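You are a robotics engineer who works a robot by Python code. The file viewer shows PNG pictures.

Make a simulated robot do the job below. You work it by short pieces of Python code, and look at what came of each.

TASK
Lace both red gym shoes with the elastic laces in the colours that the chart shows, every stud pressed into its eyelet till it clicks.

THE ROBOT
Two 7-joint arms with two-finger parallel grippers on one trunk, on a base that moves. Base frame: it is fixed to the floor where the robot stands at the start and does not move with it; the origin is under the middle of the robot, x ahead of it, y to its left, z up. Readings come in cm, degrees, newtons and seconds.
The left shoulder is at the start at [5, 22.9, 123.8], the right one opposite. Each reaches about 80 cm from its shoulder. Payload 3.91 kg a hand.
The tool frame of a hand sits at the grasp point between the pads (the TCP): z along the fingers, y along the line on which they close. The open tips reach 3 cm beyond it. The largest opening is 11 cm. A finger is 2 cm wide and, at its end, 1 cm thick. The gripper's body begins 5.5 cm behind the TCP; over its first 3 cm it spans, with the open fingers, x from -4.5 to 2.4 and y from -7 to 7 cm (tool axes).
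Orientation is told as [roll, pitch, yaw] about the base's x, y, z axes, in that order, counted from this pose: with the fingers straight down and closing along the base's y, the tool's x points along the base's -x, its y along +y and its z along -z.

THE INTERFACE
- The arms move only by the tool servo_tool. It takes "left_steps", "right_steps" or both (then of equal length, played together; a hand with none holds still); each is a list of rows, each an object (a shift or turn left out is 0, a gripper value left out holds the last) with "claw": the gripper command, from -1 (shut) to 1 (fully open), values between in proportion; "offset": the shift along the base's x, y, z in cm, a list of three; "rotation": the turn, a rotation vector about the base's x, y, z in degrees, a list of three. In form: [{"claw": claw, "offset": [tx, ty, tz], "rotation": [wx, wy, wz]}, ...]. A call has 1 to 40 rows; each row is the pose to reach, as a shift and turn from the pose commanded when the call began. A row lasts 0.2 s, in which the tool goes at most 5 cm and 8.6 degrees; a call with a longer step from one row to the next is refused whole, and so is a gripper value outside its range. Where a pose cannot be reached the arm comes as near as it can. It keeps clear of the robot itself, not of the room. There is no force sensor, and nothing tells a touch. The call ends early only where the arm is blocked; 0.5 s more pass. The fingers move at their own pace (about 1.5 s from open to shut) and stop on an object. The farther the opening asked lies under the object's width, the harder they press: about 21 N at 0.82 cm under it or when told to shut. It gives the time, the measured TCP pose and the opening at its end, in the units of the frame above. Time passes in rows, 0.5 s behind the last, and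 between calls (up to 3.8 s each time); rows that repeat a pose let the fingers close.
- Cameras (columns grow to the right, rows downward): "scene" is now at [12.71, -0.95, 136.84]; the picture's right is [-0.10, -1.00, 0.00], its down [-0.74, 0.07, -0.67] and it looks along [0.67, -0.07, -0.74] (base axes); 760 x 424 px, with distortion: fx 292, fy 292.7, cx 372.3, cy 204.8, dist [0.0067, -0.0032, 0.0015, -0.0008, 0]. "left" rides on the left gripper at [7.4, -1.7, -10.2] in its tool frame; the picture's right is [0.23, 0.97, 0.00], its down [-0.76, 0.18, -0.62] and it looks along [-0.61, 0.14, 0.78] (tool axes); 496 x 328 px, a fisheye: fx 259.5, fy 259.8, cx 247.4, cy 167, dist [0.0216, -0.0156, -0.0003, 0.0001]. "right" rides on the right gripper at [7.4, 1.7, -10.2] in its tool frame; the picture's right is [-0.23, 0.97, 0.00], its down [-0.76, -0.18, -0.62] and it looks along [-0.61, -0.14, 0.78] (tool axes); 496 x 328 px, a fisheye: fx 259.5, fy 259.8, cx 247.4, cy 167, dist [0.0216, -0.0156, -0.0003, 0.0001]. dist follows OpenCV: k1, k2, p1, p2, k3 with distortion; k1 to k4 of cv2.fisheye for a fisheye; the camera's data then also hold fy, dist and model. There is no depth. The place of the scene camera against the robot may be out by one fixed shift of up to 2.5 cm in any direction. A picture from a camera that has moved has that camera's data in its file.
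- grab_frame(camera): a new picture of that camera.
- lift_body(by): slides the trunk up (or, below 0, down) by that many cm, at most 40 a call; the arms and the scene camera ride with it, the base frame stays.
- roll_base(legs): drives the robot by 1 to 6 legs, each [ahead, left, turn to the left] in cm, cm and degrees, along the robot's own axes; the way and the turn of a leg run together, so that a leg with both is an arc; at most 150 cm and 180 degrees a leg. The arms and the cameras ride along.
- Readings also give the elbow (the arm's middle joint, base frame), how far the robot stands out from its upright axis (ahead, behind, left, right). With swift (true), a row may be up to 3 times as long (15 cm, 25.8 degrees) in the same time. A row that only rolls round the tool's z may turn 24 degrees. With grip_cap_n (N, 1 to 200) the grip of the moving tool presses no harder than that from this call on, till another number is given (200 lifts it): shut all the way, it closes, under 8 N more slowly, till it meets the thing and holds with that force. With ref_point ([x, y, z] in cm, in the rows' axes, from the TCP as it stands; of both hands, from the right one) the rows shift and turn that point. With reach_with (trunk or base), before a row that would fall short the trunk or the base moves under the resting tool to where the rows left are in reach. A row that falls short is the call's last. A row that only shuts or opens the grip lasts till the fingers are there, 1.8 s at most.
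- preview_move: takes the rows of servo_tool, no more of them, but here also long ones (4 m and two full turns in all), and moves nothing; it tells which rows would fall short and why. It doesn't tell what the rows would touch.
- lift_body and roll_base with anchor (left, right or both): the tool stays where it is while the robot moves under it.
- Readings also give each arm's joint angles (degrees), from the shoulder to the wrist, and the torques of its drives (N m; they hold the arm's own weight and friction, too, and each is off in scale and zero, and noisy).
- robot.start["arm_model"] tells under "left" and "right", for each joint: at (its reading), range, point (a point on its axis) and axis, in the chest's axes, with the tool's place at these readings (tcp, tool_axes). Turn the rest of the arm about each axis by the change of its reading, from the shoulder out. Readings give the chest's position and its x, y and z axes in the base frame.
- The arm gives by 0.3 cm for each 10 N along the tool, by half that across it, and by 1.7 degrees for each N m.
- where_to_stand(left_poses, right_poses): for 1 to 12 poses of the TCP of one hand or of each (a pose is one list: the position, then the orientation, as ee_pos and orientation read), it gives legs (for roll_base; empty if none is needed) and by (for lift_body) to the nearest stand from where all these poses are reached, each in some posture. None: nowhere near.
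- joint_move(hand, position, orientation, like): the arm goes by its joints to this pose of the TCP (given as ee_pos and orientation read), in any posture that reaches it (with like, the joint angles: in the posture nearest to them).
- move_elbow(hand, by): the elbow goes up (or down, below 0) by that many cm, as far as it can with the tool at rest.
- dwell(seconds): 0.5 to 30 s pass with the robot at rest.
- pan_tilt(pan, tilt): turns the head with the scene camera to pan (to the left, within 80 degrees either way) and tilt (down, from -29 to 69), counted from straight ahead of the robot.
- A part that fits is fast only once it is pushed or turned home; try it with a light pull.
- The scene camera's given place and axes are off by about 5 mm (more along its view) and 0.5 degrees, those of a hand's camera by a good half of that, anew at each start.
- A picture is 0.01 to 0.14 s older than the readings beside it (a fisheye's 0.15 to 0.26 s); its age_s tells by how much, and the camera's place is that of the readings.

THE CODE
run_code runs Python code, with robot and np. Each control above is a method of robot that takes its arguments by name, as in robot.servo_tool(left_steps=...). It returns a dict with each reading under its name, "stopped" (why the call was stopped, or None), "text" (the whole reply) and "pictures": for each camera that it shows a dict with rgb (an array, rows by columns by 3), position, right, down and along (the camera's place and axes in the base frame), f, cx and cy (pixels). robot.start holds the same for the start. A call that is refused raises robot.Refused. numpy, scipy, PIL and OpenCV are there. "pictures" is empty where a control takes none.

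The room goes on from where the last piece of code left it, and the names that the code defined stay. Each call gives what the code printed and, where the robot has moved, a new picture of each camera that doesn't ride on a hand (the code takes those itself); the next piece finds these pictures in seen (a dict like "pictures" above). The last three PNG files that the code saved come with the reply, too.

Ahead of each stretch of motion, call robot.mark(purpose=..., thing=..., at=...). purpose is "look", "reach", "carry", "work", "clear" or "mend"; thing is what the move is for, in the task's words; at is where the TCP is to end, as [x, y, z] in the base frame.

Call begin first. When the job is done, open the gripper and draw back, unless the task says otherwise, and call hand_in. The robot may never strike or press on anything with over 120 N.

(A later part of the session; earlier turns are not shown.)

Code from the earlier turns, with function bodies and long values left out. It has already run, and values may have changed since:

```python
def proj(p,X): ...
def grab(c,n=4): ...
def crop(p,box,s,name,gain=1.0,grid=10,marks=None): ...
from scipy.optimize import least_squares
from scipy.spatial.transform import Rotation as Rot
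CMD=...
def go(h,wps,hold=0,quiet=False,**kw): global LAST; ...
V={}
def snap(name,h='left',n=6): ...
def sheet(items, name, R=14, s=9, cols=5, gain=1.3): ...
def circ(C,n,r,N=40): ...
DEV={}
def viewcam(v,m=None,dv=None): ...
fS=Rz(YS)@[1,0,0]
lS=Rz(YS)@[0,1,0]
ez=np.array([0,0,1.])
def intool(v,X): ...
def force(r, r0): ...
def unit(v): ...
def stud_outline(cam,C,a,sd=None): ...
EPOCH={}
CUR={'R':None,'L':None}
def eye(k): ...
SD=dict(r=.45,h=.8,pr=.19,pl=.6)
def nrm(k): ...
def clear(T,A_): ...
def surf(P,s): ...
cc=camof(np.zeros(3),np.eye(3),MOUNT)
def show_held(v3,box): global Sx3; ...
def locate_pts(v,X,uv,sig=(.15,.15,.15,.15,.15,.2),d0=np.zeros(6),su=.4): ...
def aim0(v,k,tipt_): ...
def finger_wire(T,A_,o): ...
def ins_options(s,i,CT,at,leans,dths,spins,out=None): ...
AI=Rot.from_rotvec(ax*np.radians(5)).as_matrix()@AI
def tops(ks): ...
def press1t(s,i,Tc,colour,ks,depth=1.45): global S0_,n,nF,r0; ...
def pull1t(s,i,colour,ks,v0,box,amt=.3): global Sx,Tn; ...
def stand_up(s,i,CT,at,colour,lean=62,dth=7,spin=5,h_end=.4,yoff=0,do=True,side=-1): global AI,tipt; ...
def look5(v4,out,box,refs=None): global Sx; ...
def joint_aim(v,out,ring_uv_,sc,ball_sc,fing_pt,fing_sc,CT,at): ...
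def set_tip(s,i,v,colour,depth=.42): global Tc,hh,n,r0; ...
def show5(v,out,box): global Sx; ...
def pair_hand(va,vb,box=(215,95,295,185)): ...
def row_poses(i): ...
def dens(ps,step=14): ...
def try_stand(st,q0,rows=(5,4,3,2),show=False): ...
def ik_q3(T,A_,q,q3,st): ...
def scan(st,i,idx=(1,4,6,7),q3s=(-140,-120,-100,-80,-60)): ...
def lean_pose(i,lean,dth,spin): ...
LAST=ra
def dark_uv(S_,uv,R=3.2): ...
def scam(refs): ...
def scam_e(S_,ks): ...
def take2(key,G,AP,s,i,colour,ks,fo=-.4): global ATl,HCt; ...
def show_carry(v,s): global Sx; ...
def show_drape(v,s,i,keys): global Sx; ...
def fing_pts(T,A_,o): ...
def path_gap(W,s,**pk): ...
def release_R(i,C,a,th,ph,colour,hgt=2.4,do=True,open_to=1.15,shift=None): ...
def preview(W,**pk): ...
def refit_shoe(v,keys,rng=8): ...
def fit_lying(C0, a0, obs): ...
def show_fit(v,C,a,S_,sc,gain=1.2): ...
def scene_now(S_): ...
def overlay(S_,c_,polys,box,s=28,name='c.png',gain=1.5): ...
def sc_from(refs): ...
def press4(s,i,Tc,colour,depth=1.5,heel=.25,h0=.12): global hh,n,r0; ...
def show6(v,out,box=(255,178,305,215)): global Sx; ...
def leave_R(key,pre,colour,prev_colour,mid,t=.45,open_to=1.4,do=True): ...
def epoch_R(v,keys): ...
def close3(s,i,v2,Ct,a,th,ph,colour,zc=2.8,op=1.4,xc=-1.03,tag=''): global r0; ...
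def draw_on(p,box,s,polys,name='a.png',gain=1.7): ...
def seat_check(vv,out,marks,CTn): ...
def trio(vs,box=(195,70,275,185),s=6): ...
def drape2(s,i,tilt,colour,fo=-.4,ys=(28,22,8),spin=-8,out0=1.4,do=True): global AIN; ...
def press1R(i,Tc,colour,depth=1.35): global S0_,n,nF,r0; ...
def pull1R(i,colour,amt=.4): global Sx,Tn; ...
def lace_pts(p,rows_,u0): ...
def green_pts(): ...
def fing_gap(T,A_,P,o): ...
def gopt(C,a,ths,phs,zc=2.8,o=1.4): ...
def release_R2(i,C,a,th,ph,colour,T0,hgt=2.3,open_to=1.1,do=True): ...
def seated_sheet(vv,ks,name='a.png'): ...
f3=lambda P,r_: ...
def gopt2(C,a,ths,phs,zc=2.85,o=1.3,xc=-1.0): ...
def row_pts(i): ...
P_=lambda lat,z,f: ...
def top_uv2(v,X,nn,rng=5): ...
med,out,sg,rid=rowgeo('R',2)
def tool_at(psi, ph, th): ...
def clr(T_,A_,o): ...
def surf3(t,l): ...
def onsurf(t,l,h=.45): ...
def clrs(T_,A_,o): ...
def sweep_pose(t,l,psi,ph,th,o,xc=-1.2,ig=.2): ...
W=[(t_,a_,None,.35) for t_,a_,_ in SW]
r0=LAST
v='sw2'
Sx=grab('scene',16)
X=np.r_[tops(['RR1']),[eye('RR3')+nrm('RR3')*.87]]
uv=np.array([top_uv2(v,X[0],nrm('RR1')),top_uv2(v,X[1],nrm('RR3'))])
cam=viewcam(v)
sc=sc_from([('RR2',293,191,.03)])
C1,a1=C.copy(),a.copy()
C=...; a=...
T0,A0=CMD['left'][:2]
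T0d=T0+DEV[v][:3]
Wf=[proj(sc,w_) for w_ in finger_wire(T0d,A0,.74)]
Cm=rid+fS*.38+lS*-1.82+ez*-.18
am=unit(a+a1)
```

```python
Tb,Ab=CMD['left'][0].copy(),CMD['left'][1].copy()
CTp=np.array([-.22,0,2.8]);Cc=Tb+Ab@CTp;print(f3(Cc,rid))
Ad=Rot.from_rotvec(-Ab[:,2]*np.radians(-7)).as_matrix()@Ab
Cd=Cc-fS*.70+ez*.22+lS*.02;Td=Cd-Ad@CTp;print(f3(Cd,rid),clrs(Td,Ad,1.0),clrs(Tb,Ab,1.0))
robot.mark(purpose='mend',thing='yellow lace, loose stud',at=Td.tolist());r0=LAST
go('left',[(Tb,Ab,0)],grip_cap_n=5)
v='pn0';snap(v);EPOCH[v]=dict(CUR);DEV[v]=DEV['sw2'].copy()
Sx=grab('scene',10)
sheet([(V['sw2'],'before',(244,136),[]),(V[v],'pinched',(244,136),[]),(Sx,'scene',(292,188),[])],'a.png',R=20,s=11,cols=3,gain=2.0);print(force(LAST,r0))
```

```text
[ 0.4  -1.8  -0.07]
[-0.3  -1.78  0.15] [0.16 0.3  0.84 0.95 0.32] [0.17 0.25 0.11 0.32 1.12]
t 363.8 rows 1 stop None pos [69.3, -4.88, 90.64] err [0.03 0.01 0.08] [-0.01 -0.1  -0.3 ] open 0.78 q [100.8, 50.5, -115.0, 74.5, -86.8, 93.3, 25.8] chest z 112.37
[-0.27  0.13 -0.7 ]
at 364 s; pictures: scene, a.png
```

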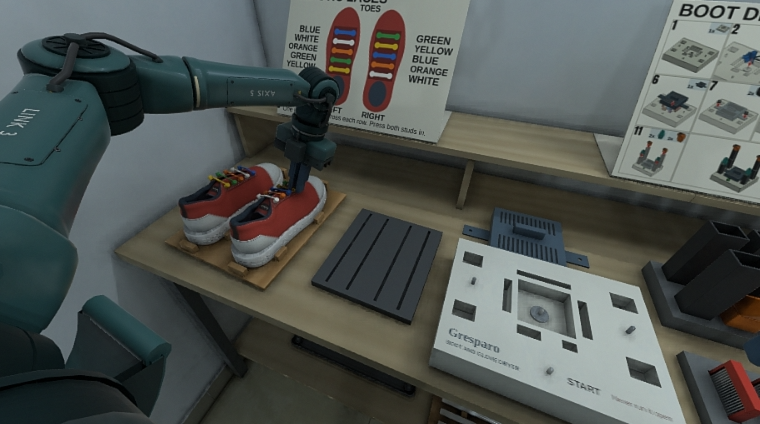

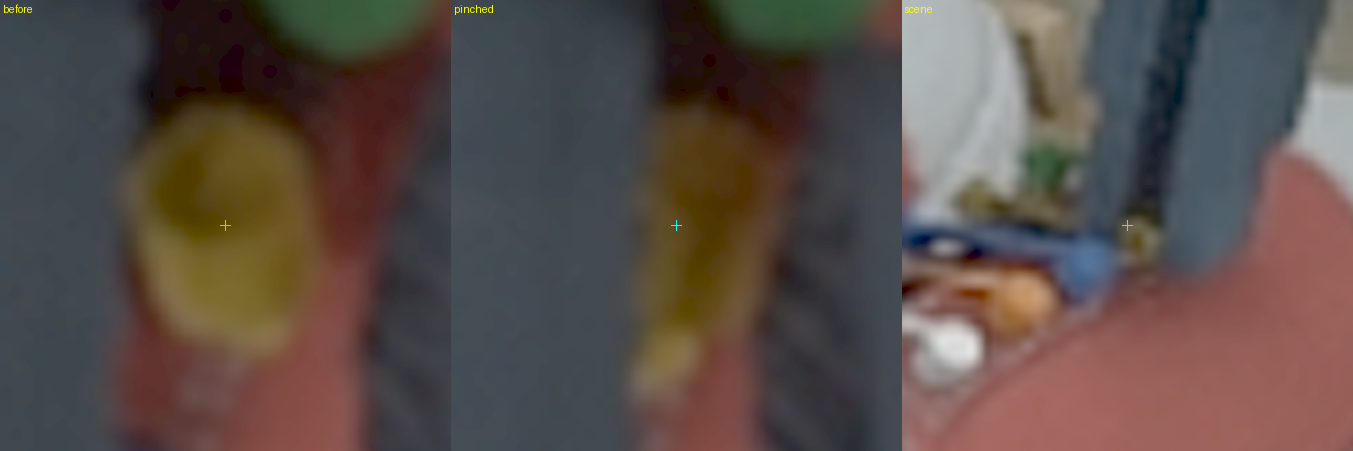

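```python
Ad=Ab.copy();Cd=Cc-fS*.68+ez*.20+lS*.02;Td=Cd-Ad@CTp;print(clrs(Td,Ad,1.2))
Tm=(Tb+Td)/2+ez*.06
robot.mark(purpose='mend',thing='yellow lace, loose stud',at=Td.tolist());r0=LAST
go('left',[(Tm,Ad,None),(Td,Ad,None),(Td,Ad,None),(Td,Ad,1.3)],hold=1)
v='pn1';snap(v);EPOCH[v]=dict(CUR);DEV[v]=DEV['sw2'].copy()
Sx=grab('scene',10)
sheet([(V['pn0'],'pinched',(244,136),[]),(V[v],'moved',(244,136),[]),(Sx,'scene',(292,188),[])],'a.png',R=20,s=11,cols=3,gain=2.0);print(force(LAST,r0))
crop(V[v],(180,85,290,190),8,'b.png',1.6,grid=10)
```

```text
[0.14 0.41 0.78 1.03 0.45]
t 365.1 rows 5 stop None pos [68.7, -4.8, 90.81] err [ 0.1  -0.04  0.05] [-0.01 -0.1  -0.3 ] open 1.29 q [101.4, 51.7, -115.0, 76.7, -87.1, 93.5, 26.7] chest z 112.37
[0.1  0.08 0.57]
at 365 s; pictures: scene, a.png, b.png
```

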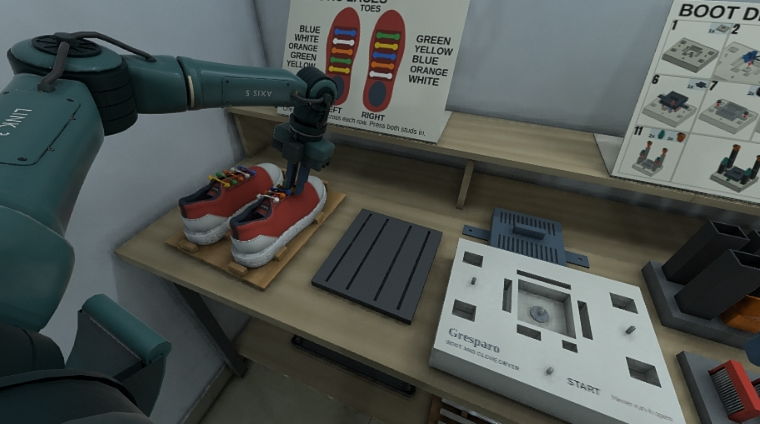

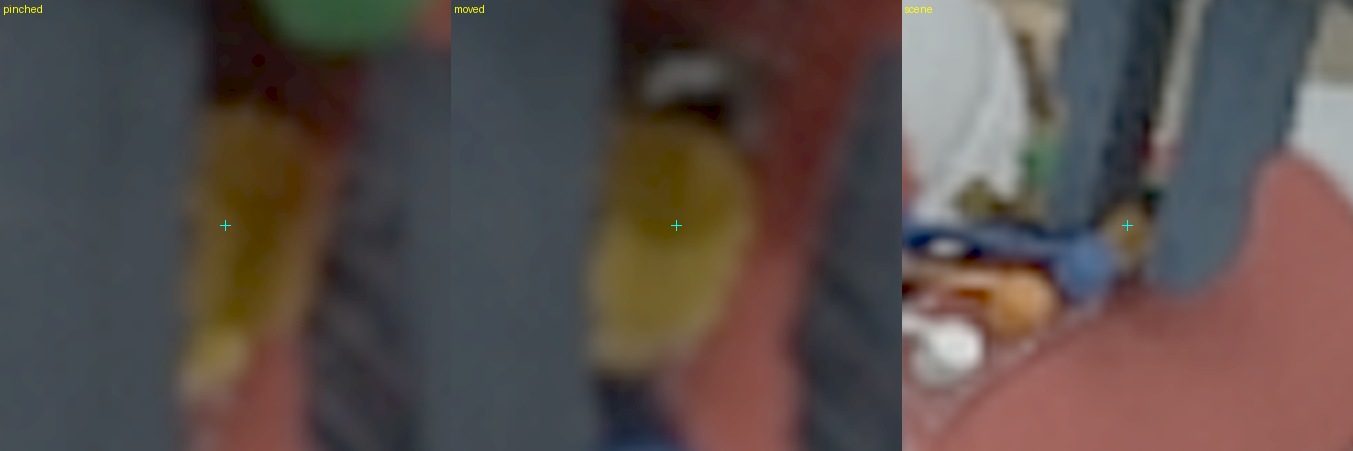

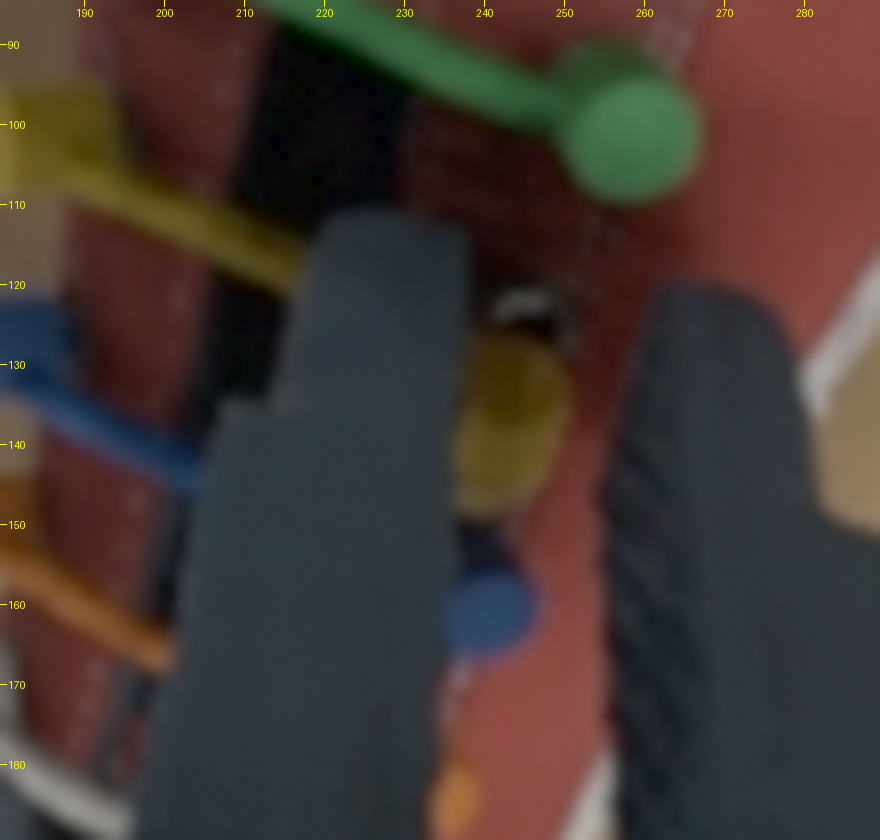

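```python
cam=viewcam(v)
X=np.r_[tops(['RR1']),[eye('RR3')+nrm('RR3')*.87]]
uv=np.array([top_uv2(v,X[0],nrm('RR1')),top_uv2(v,X[1],nrm('RR3'))]);print(uv,proj(cam,X))
locate_pts(v,X,uv+np.array([[0,-.5],[0,.4]]));cam=viewcam(v)
Sx=grab('scene',16)
C,a=fit_lying(Cd,Ad@[-.93,0,.37],[(cam,-.4,(243.3,132.5),.5),(cam,0,(242.3,136.5),.5),(cam,.82,(239.3,145.3),.6),(sc,0,(291.8,188.6),.6)])
T0,A0=CMD['left'][:2];print(f3(C,rid),'psi',np.degrees(np.arctan2(-(a@lS),-(a@fS))),'in tool',intool(v,C),A0.T@a,'tip',f3(C+a*.82,rid),(C+a*.82)[2]-surf(C+a*.82,'R'),'angle to -n',np.degrees(np.arccos(-a@nrm('RR2'))))
show_fit(v,C,a,Sx,sc,gain=2.0)
Wf=[proj(sc,w_) for w_ in finger_wire(T0+DEV[v][:3],A0,.65)]
sheet([(Sx,'wire',(292,186),Wf),(Sx,'raw',(292,186),[])],'c.png',R=16,s=20,cols=2,gain=1.6)
```

```text
[[259.04 102.19]
 [241.14 161.86]] [[261.04 100.89]
 [241.64 162.16]]
pn1 [ 0.12 -0.14 -0.04 -0.03  0.01 -0.15] [ 1.3  0.1 -1.3 -0.2]
C [67.98 -3.95 88.23] a [-0.98  0.17 -0.1 ] elev -6 over surf [0.84] res [ 0.2 -0.3 -0.6  0.5  0.1 -0.2  1.   0.4]
[-0.2  -1.77  0.19] psi -1.1265157006381015 in tool [-0.3  -0.16  2.75] [-0.95  0.01  0.31] tip [-1.02 -1.75  0.11] [0.51] angle to -n 72.11478328874111
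at 365 s; pictures: a.png, c.png
```

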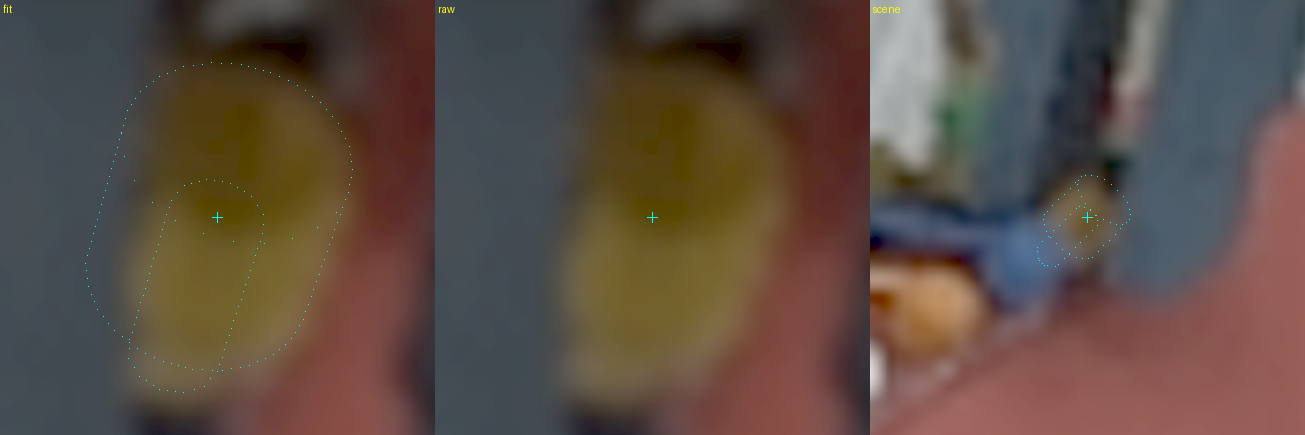

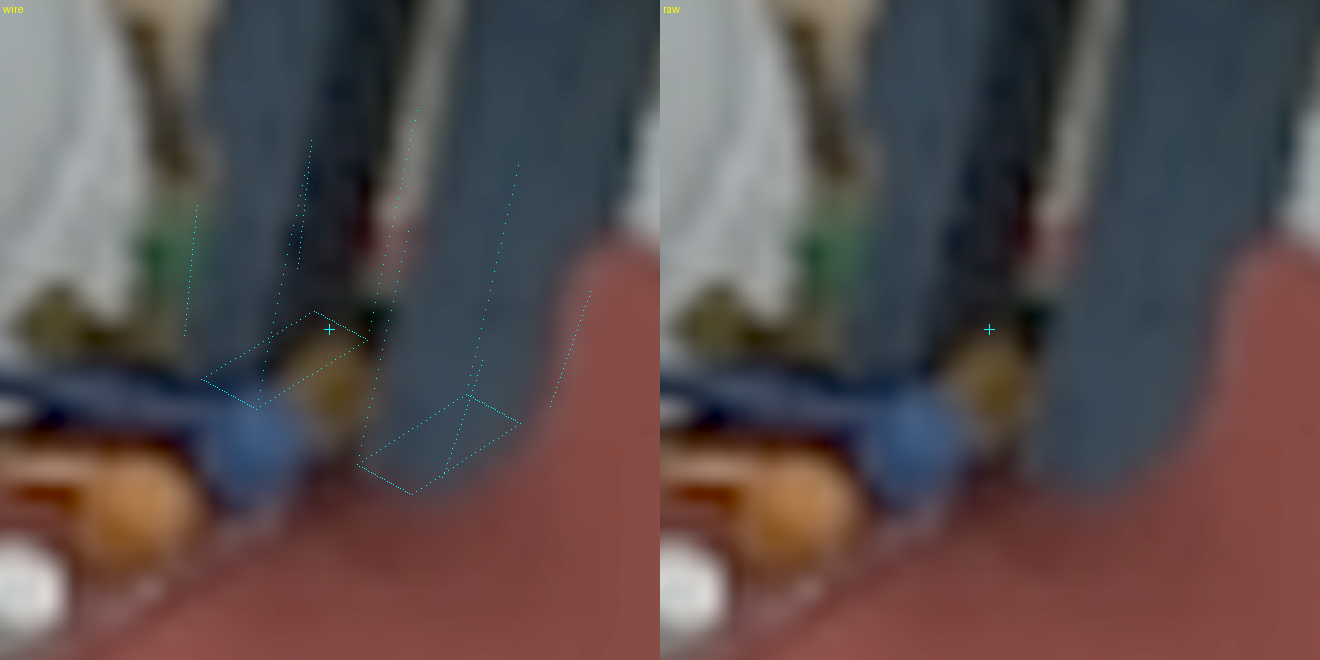

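```python
Ct=np.array([-.39,-.13,2.9]);T0,A0=CMD['left'][:2]
AG=A0.copy();CT=np.array([-.97,0,2.82]);TG=T0+A0@(Ct-CT);at=unit(np.array([-.95,0,.31]))
print(clrs(TG,AG,1.3),clrs(TG,AG,.8),clrs(TG+DEV[v][:3],AG,.8),f3(TG+AG@CT,rid))
robot.mark(purpose='reach',thing='yellow lace, loose stud',at=TG.tolist());r0=LAST
go('left',[(T0+A0@[.25,-.06,-.1],AG,1.3),(TG+A0@[.03,0,-.16],AG,1.3),(TG,AG,1.3)],hold=2)
v='gR2';snap(v);EPOCH[v]=dict(CUR);DEV[v]=DEV['pn1'].copy();print(force(LAST,r0))
Sx=grab('scene',12)
sheet([(V[v],'plan',proj(cc,CT)[0],stud_outline(cc,CT,at)),(V[v],'raw',proj(cc,CT)[0],[]),(Sx,'scene',(292,188),[])],'a.png',R=20,s=11,cols=3,gain=2.0)
crop(V[v],(180,85,290,190),8,'b.png',1.6,grid=10)
```

```text
[0.11 0.37 0.22 0.46 0.99] [0.11 0.28 0.16 0.44 0.96] [0.15 0.22 0.05 0.3  1.11] [-0.47 -1.64  0.1 ]
t 366.2 rows 5 stop None pos [69.33, -4.77, 90.69] err [ 0.16 -0.1   0.09] [-0.01 -0.1  -0.3 ] open 1.29 q [100.8, 50.8, -114.9, 74.6, -87.0, 93.4, 25.6] chest z 112.37
[ 0.03 -0.1  -0.32]
at 366 s; pictures: scene, a.png, b.png
```

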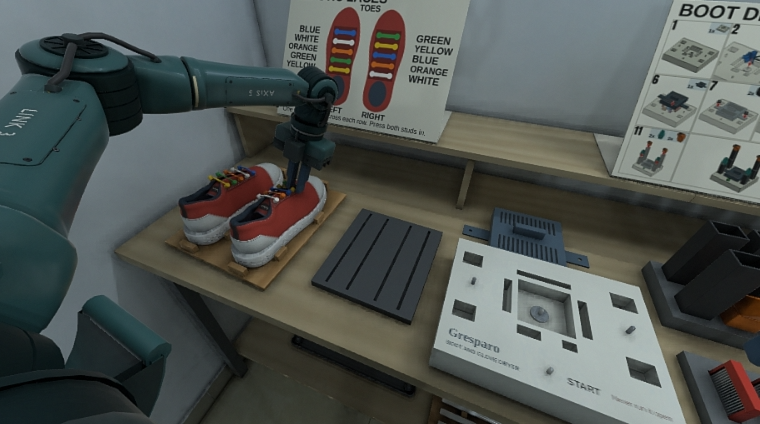

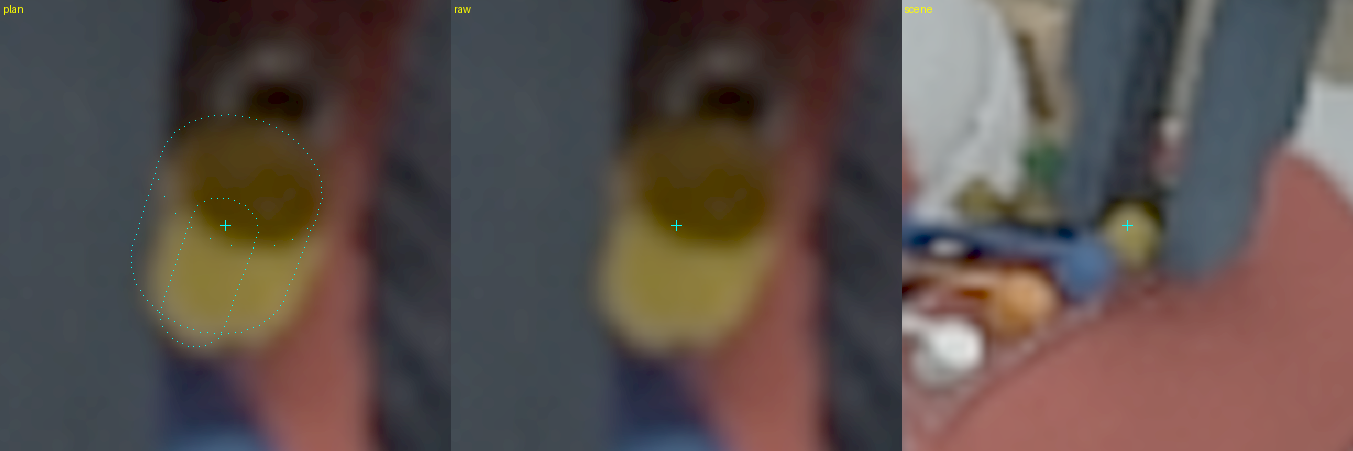

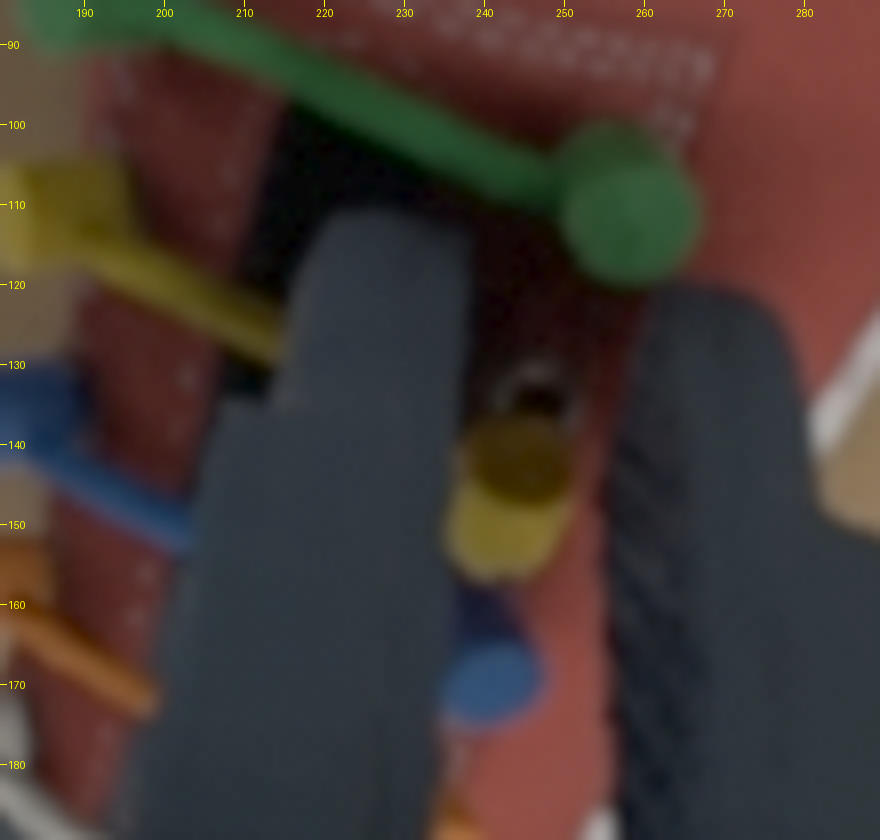

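```python
T0,A0=CMD['left'][:2];T0d=T0+DEV[v][:3]
sc2=dict(sc);sc2['cx']=sc['cx']+.4;sc2['cy']=sc['cy']+.3
Wf=[proj(sc2,w_) for w_ in finger_wire(T0d,A0,.65)]
sheet([(Sx,'wire',(292,187),Wf+stud_outline(sc2,T0d+A0@CT,A0@at)),(Sx,'raw',(292,187),[])],'c.png',R=13,s=24,cols=2,gain=1.5)
sheet([(V[v],'plan',proj(cc,CT)[0],stud_outline(cc,CT+[-.05,.07,0],at)),(V[v],'raw',proj(cc,CT)[0],[])],'a.png',R=15,s=20,cols=2,gain=2.0)
```

```text
at 366 s; pictures: c.png, a.png
```

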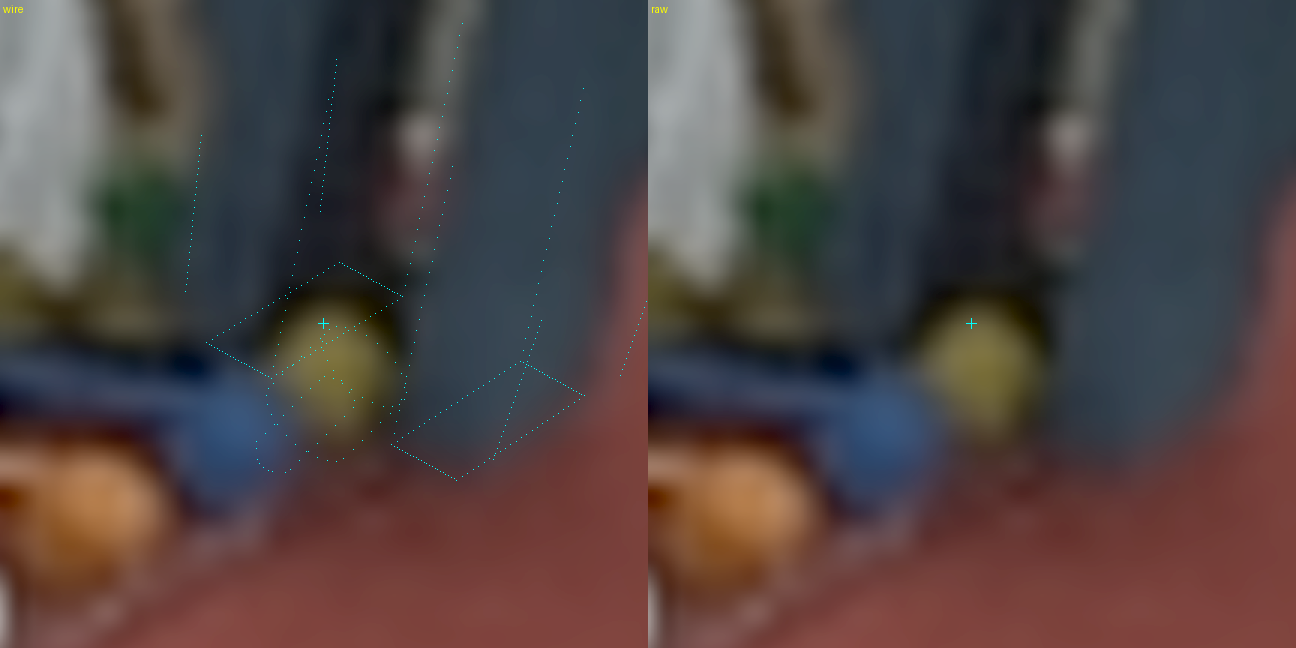

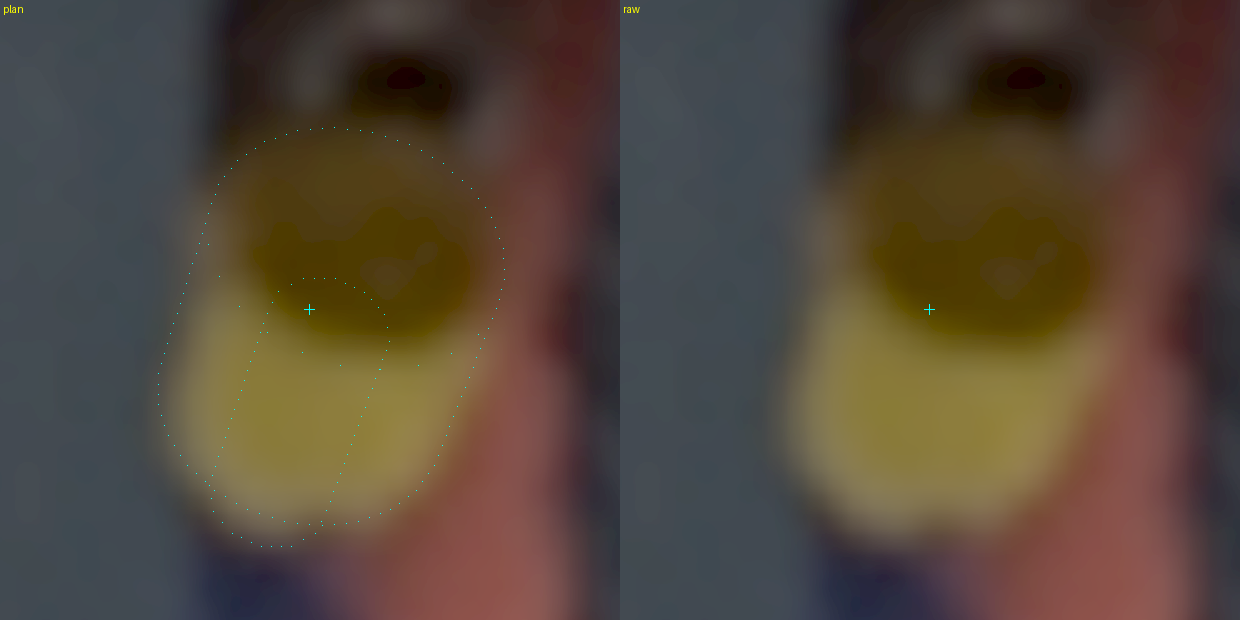

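```python
TG=CMD['left'][0]+AG@[-.04,.03,0];r0=LAST
robot.mark(purpose='reach',thing='yellow lace, loose stud',at=TG.tolist())
go('left',[(TG,AG,1.3),(TG,AG,0)],grip_cap_n=7)
if LAST['left_opening']>.6: go('left',[(TG,AG,0)],grip_cap_n=200)
print('force',force(LAST,r0))
v3='cR2';snap(v3);EPOCH[v3]=dict(CUR);DEV[v3]=DEV['pn1'].copy()
CT=np.array([-.98,0,2.8])
show_held(v3,(277,174,309,202))
```

```text
t 367.0 rows 2 stop None pos [69.28, -4.78, 90.71] err [ 0.15 -0.08  0.11] [-0.01 -0.1  -0.3 ] open 0.79 q [100.9, 50.9, -114.8, 74.9, -87.0, 93.4, 25.7] chest z 112.37
t 367.3 rows 1 stop None pos [69.26, -4.74, 90.74] err [ 0.13 -0.04  0.14] [-0.01 -0.1  -0.3 ] open 0.79 q [100.9, 50.9, -114.8, 74.8, -87.0, 93.4, 25.7] chest z 112.37
force [-0.05  0.41  0.76]
at 367 s; pictures: scene, c.png, a.png
```

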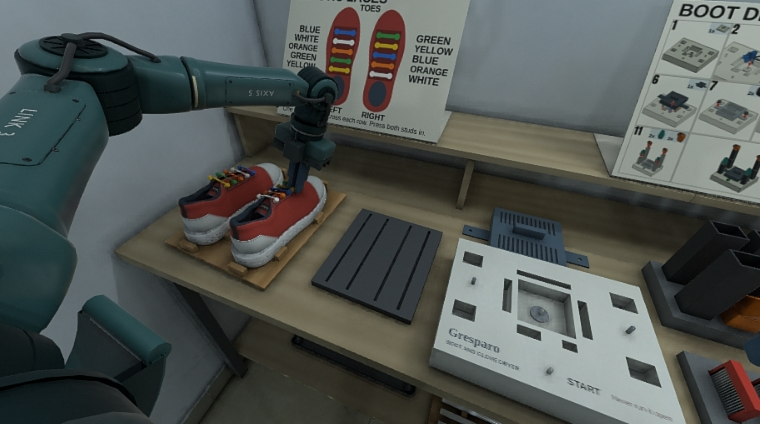

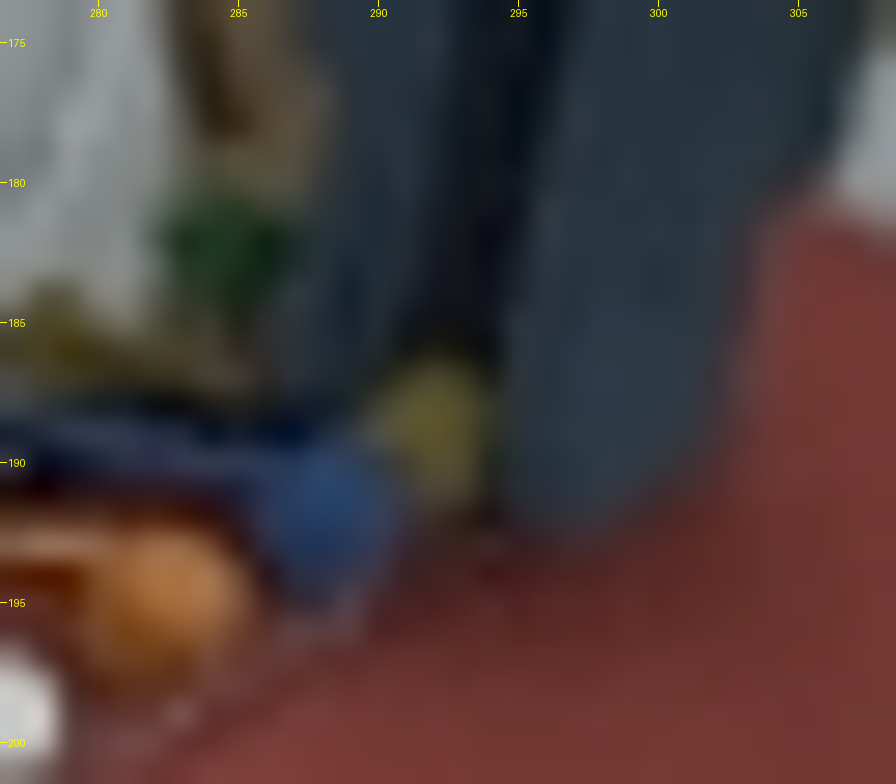

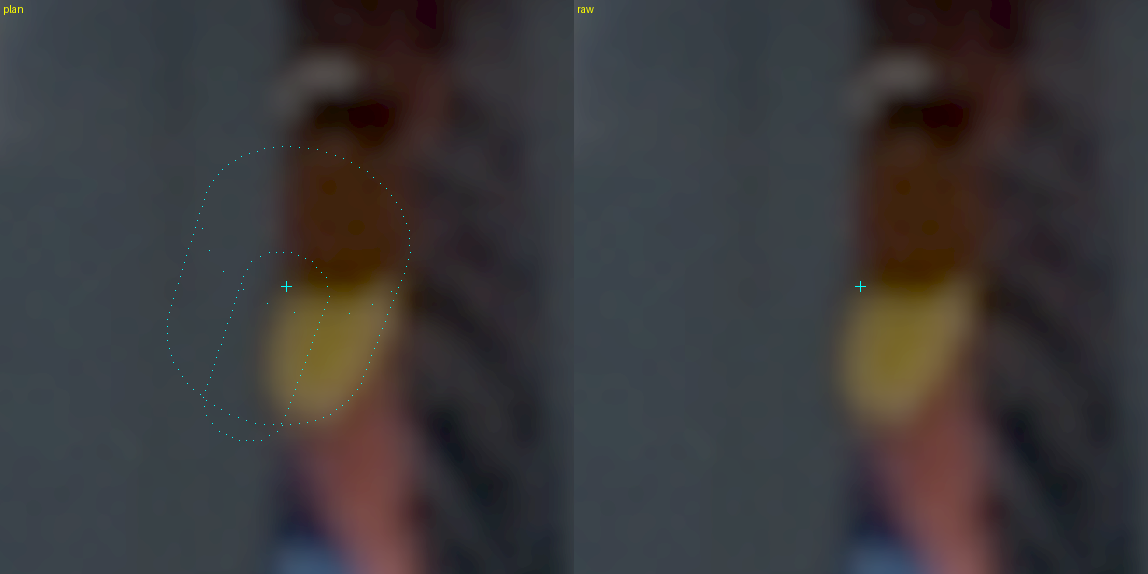

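```python
CT=np.array([-.96,0,2.79]);at=unit(np.array([-.97,0,.25]))
sheet([(V[v3],'plan',proj(cc,CT)[0],stud_outline(cc,CT,at)),(V[v3],'raw',proj(cc,CT)[0],[])],'a.png',R=20,s=14,cols=2,gain=1.9)
ins_options('R',2,CT,at,(62,66),(3,),(10,15,20))
stand_up('R',2,CT,at,'yellow',65,3,18,h_end=.4,do=False)
```

```text
lean 62 dth 3 spin 10 off 13 wall 27.0 shoe 1.7 tip 0.43 neighbour 0.32
lean 62 dth 3 spin 15 off 13 wall 26.6 shoe 1.8 tip 0.43 neighbour 0.30
lean 62 dth 3 spin 20 off 13 wall 25.9 shoe 1.8 tip 0.43 neighbour 0.27
lean 66 dth 3 spin 10 off 9 wall 26.7 shoe 1.1 tip 0.44 neighbour 0.21
lean 66 dth 3 spin 15 off 9 wall 26.1 shoe 1.1 tip 0.44 neighbour 0.19
lean 66 dth 3 spin 20 off 9 wall 25.3 shoe 1.2 tip 0.44 neighbour 0.17
off axis 10 head to head [4.3, 4.7, 4.9, 4.9, 4.9] tip gap 0.48 neighbour 1.11
10 {'wall': 26.2, 'shoe': 2.2, 'shelf': 8.8, 'box': 9.0, 'elbow': 10.9, 'ikerr': 0.0} [ 101.   88. -118.  118. -131.   40.   17.]
at 367 s; pictures: a.png
```

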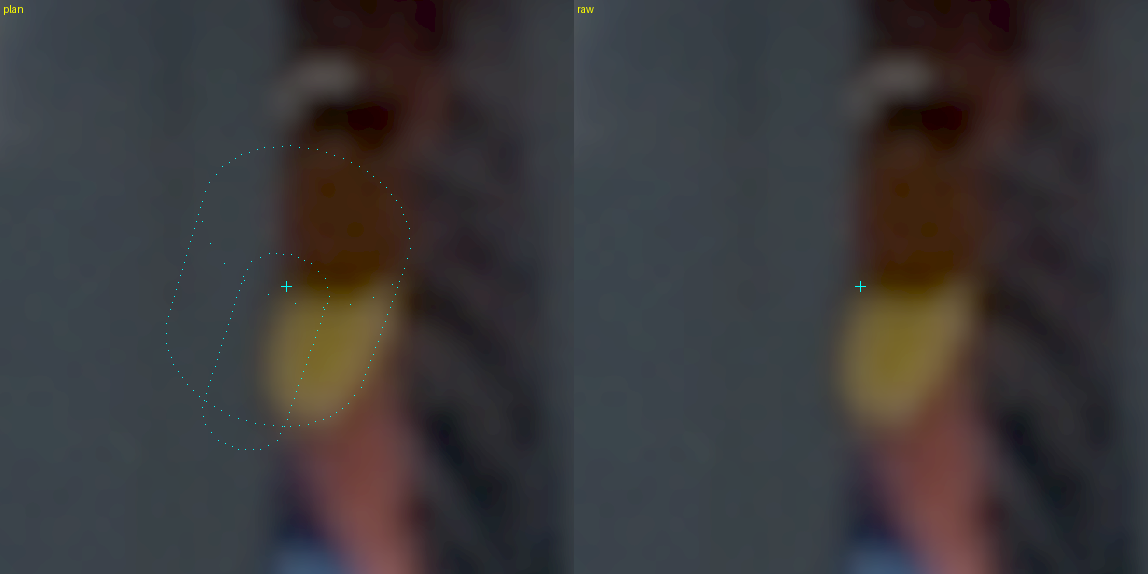

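```python
at=unit(np.array([-.98,0,.2]))
v4=stand_up('R',2,CT,at,'yellow',64,3,18,h_end=.4)
look5(v4,'RR2',(268,172,312,205))
```

```text
off axis 14 head to head [4.3, 4.7, 4.9, 4.9, 4.9] tip gap 0.48 neighbour 1.15
10 {'wall': 26.4, 'shoe': 2.3, 'shelf': 8.8, 'box': 9.0, 'elbow': 11.0, 'ikerr': 0.0} [ 101.   88. -117.  117. -130.   41.   17.]
t 369.8 rows 12 stop None pos [67.34, -5.06, 91.22] err [ 0.25 -0.09  0.11] [ 0.39 -0.1   0.23] open 0.77 q [100.4, 87.4, -115.4, 117.0, -129.2, 42.0, 15.7] chest z 112.51
elbow gap 10.97408 [31.36, 15.5, 112.24]
at 370 s; pictures: scene, c.png, a.png, b.png
```

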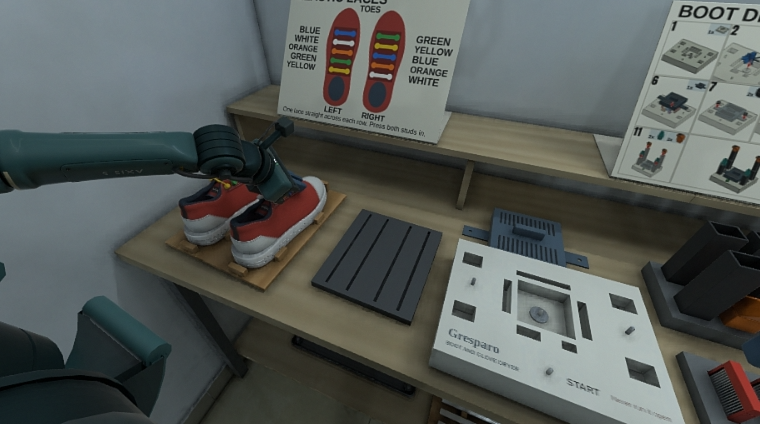

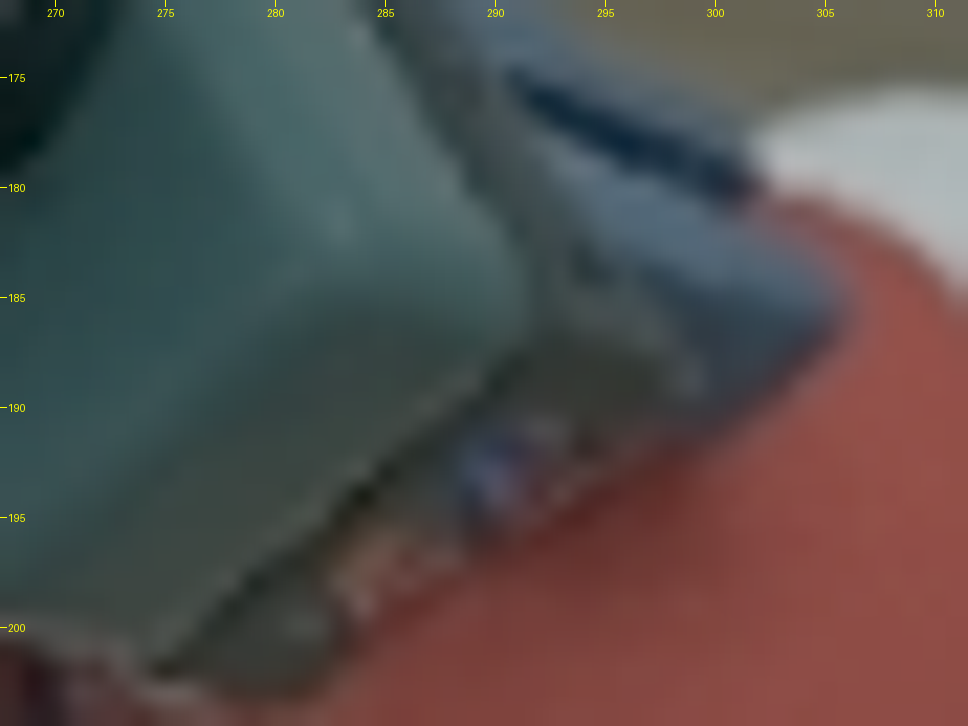

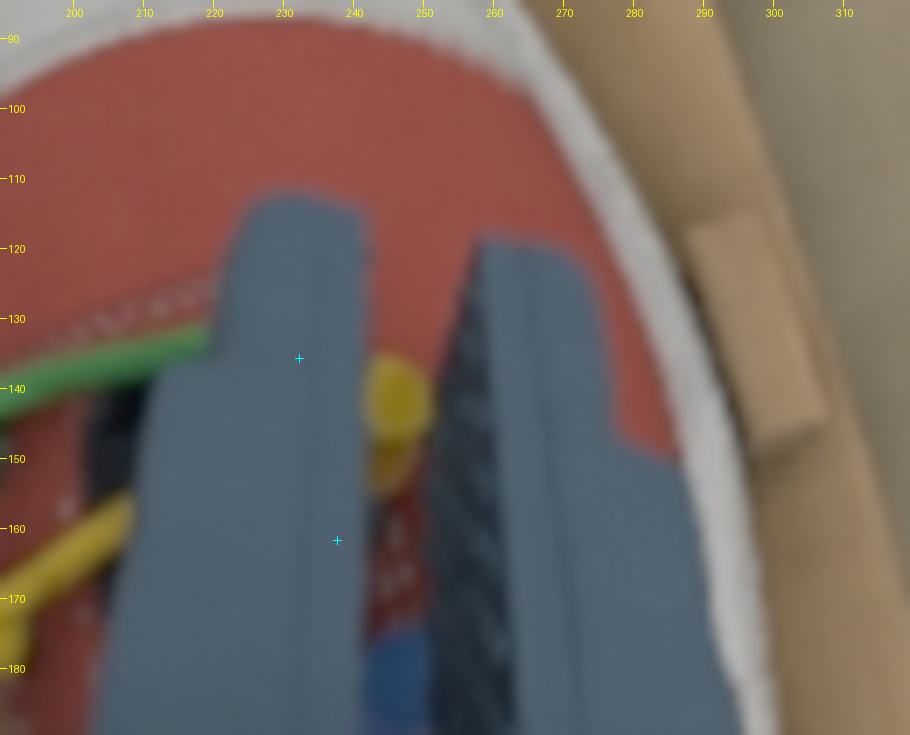

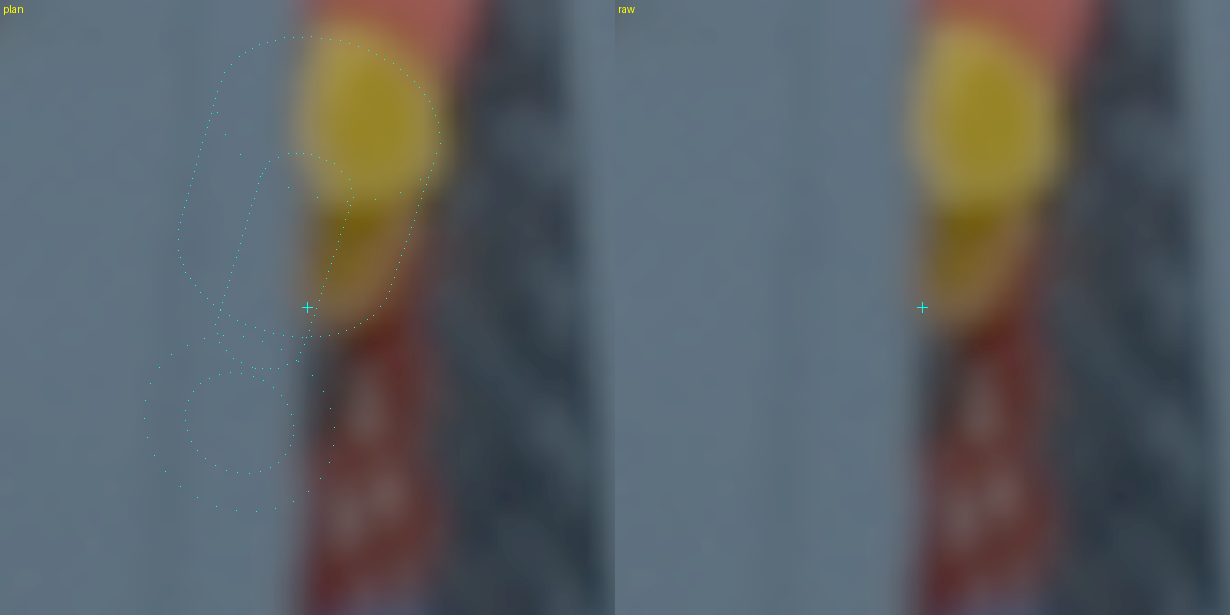

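```python
cam=viewcam(v4)
ks=['RL1','RL2','RL3','RL4','RR1','RR3','RR4','RR5']
tp=lambda k:eye(k)+nrm(k)*.87
crop(V[v4],(150,110,300,290),6,'a.png',1.5,grid=10,marks=list(proj(cam,[tp(k) for k in ks])))
crop(V['gR2'],(150,60,300,240),6,'b.png',1.5,grid=10,marks=list(proj(viewcam('gR2'),[tp(k) for k in ks]+[eye('RR2')])))
crop(V['lR2'],(150,60,300,240),6,'c.png',1.5,grid=10,marks=list(proj(viewcam('lR2'),[tp(k) for k in ks]+[eye('RR2')])))
print([k for k in V][-30:])
```

```text
['dR3', 'eR3', 'pRL3', 'uRL3', 'sRL3', 'lR3', 'gR3', 'cR3', 'g2R3', 'g3R3', 'cR3b', 'iR3', 'pRR3', 'p2RR3', 'uRR3', 'u2RR3', 'hB2L', 'dR2', 'eR2', 'pRL2', 'uRL2', 'lR2', 'sw0', 'sw1', 'sw2', 'pn0', 'pn1', 'gR2', 'cR2', 'iR2']
at 370 s; pictures: a.png, b.png, c.png
```

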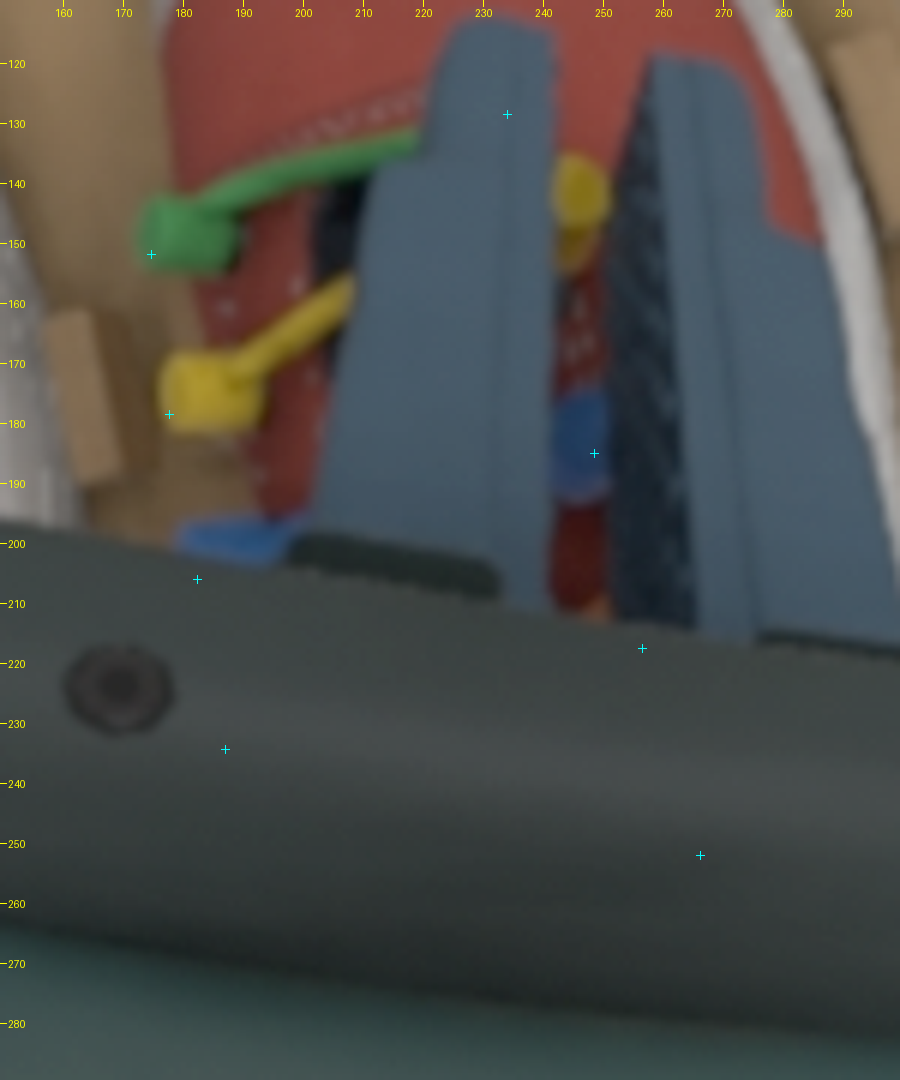

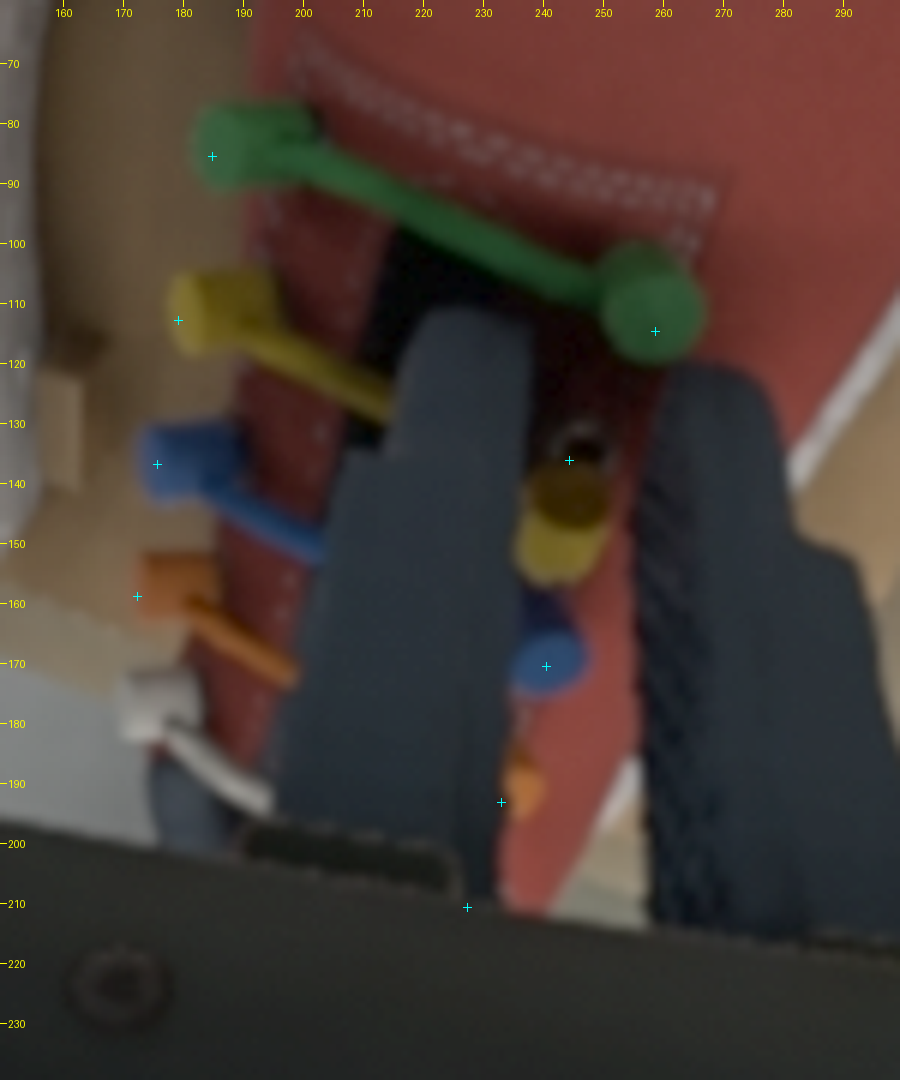

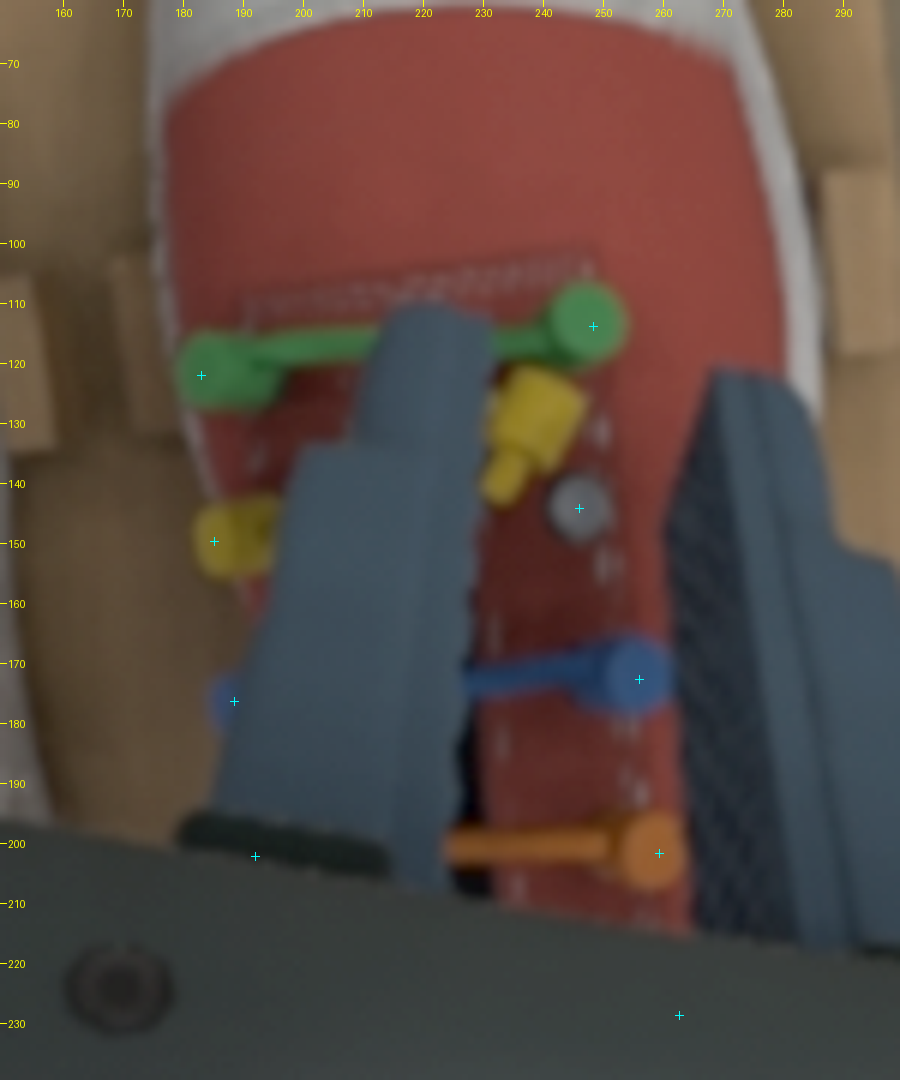

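```python
cam=viewcam(v4)
X=np.array([tp('RL1'),tp('RL2'),tp('RR3'),eye('RR2')])
uv=proj(cam,X)+np.array([[1.0,-3.0],[1.2,-3.6],[.8,-3.2],[.9,-3.3]])
locate_pts(v4,X,uv,sig=(.12,.15,.15,.15,.15,.2),d0=np.array([.05,-.08,0,0,0,0]))
cam=viewcam(v4)
CT=np.array([-.95,0,2.78]);at=unit(np.array([-.95,-.07,.29]))
sheet([(V[v4],'plan',proj(cc,CT)[0]+[0,8],stud_outline(cc,CT,at)+[proj(cam,circ(eye('RR2'),nrm('RR2'),r_,30)) for r_ in (.24,.42)]),(V[v4],'raw',proj(cc,CT)[0]+[0,8],[])],'b.png',R=20,s=15,cols=2,gain=2.2)
n=nrm('RR2');Tc=aim0(v4,'RR2',CT+at*.81-AI.T@n*.19);print(Tc-CMD['left'][0],'delta',np.degrees(np.arccos(-(AI@at)@n)), clear(Tc-n*.7,AI))
```

```text
iR2 [-0.05  0.08  0.12  0.03  0.02  0.13] [ 0.1 -0.1 -0.6  1.   0.2 -0.9 -0.   0.3]
RR2 eyelet in tool [-2.29  0.06  3.29] tip above 0.43 sideways [-0.    0.15  0.01]
[-0.13  0.14 -0.41] delta 8.167327772489973 {'wall': np.float64(25.90468149389184), 'shoe': np.float64(1.1299579825027024), 'shelf': np.float64(22.667141064623422), 'box': np.float64(9.0)}
at 370 s; pictures: b.png
```

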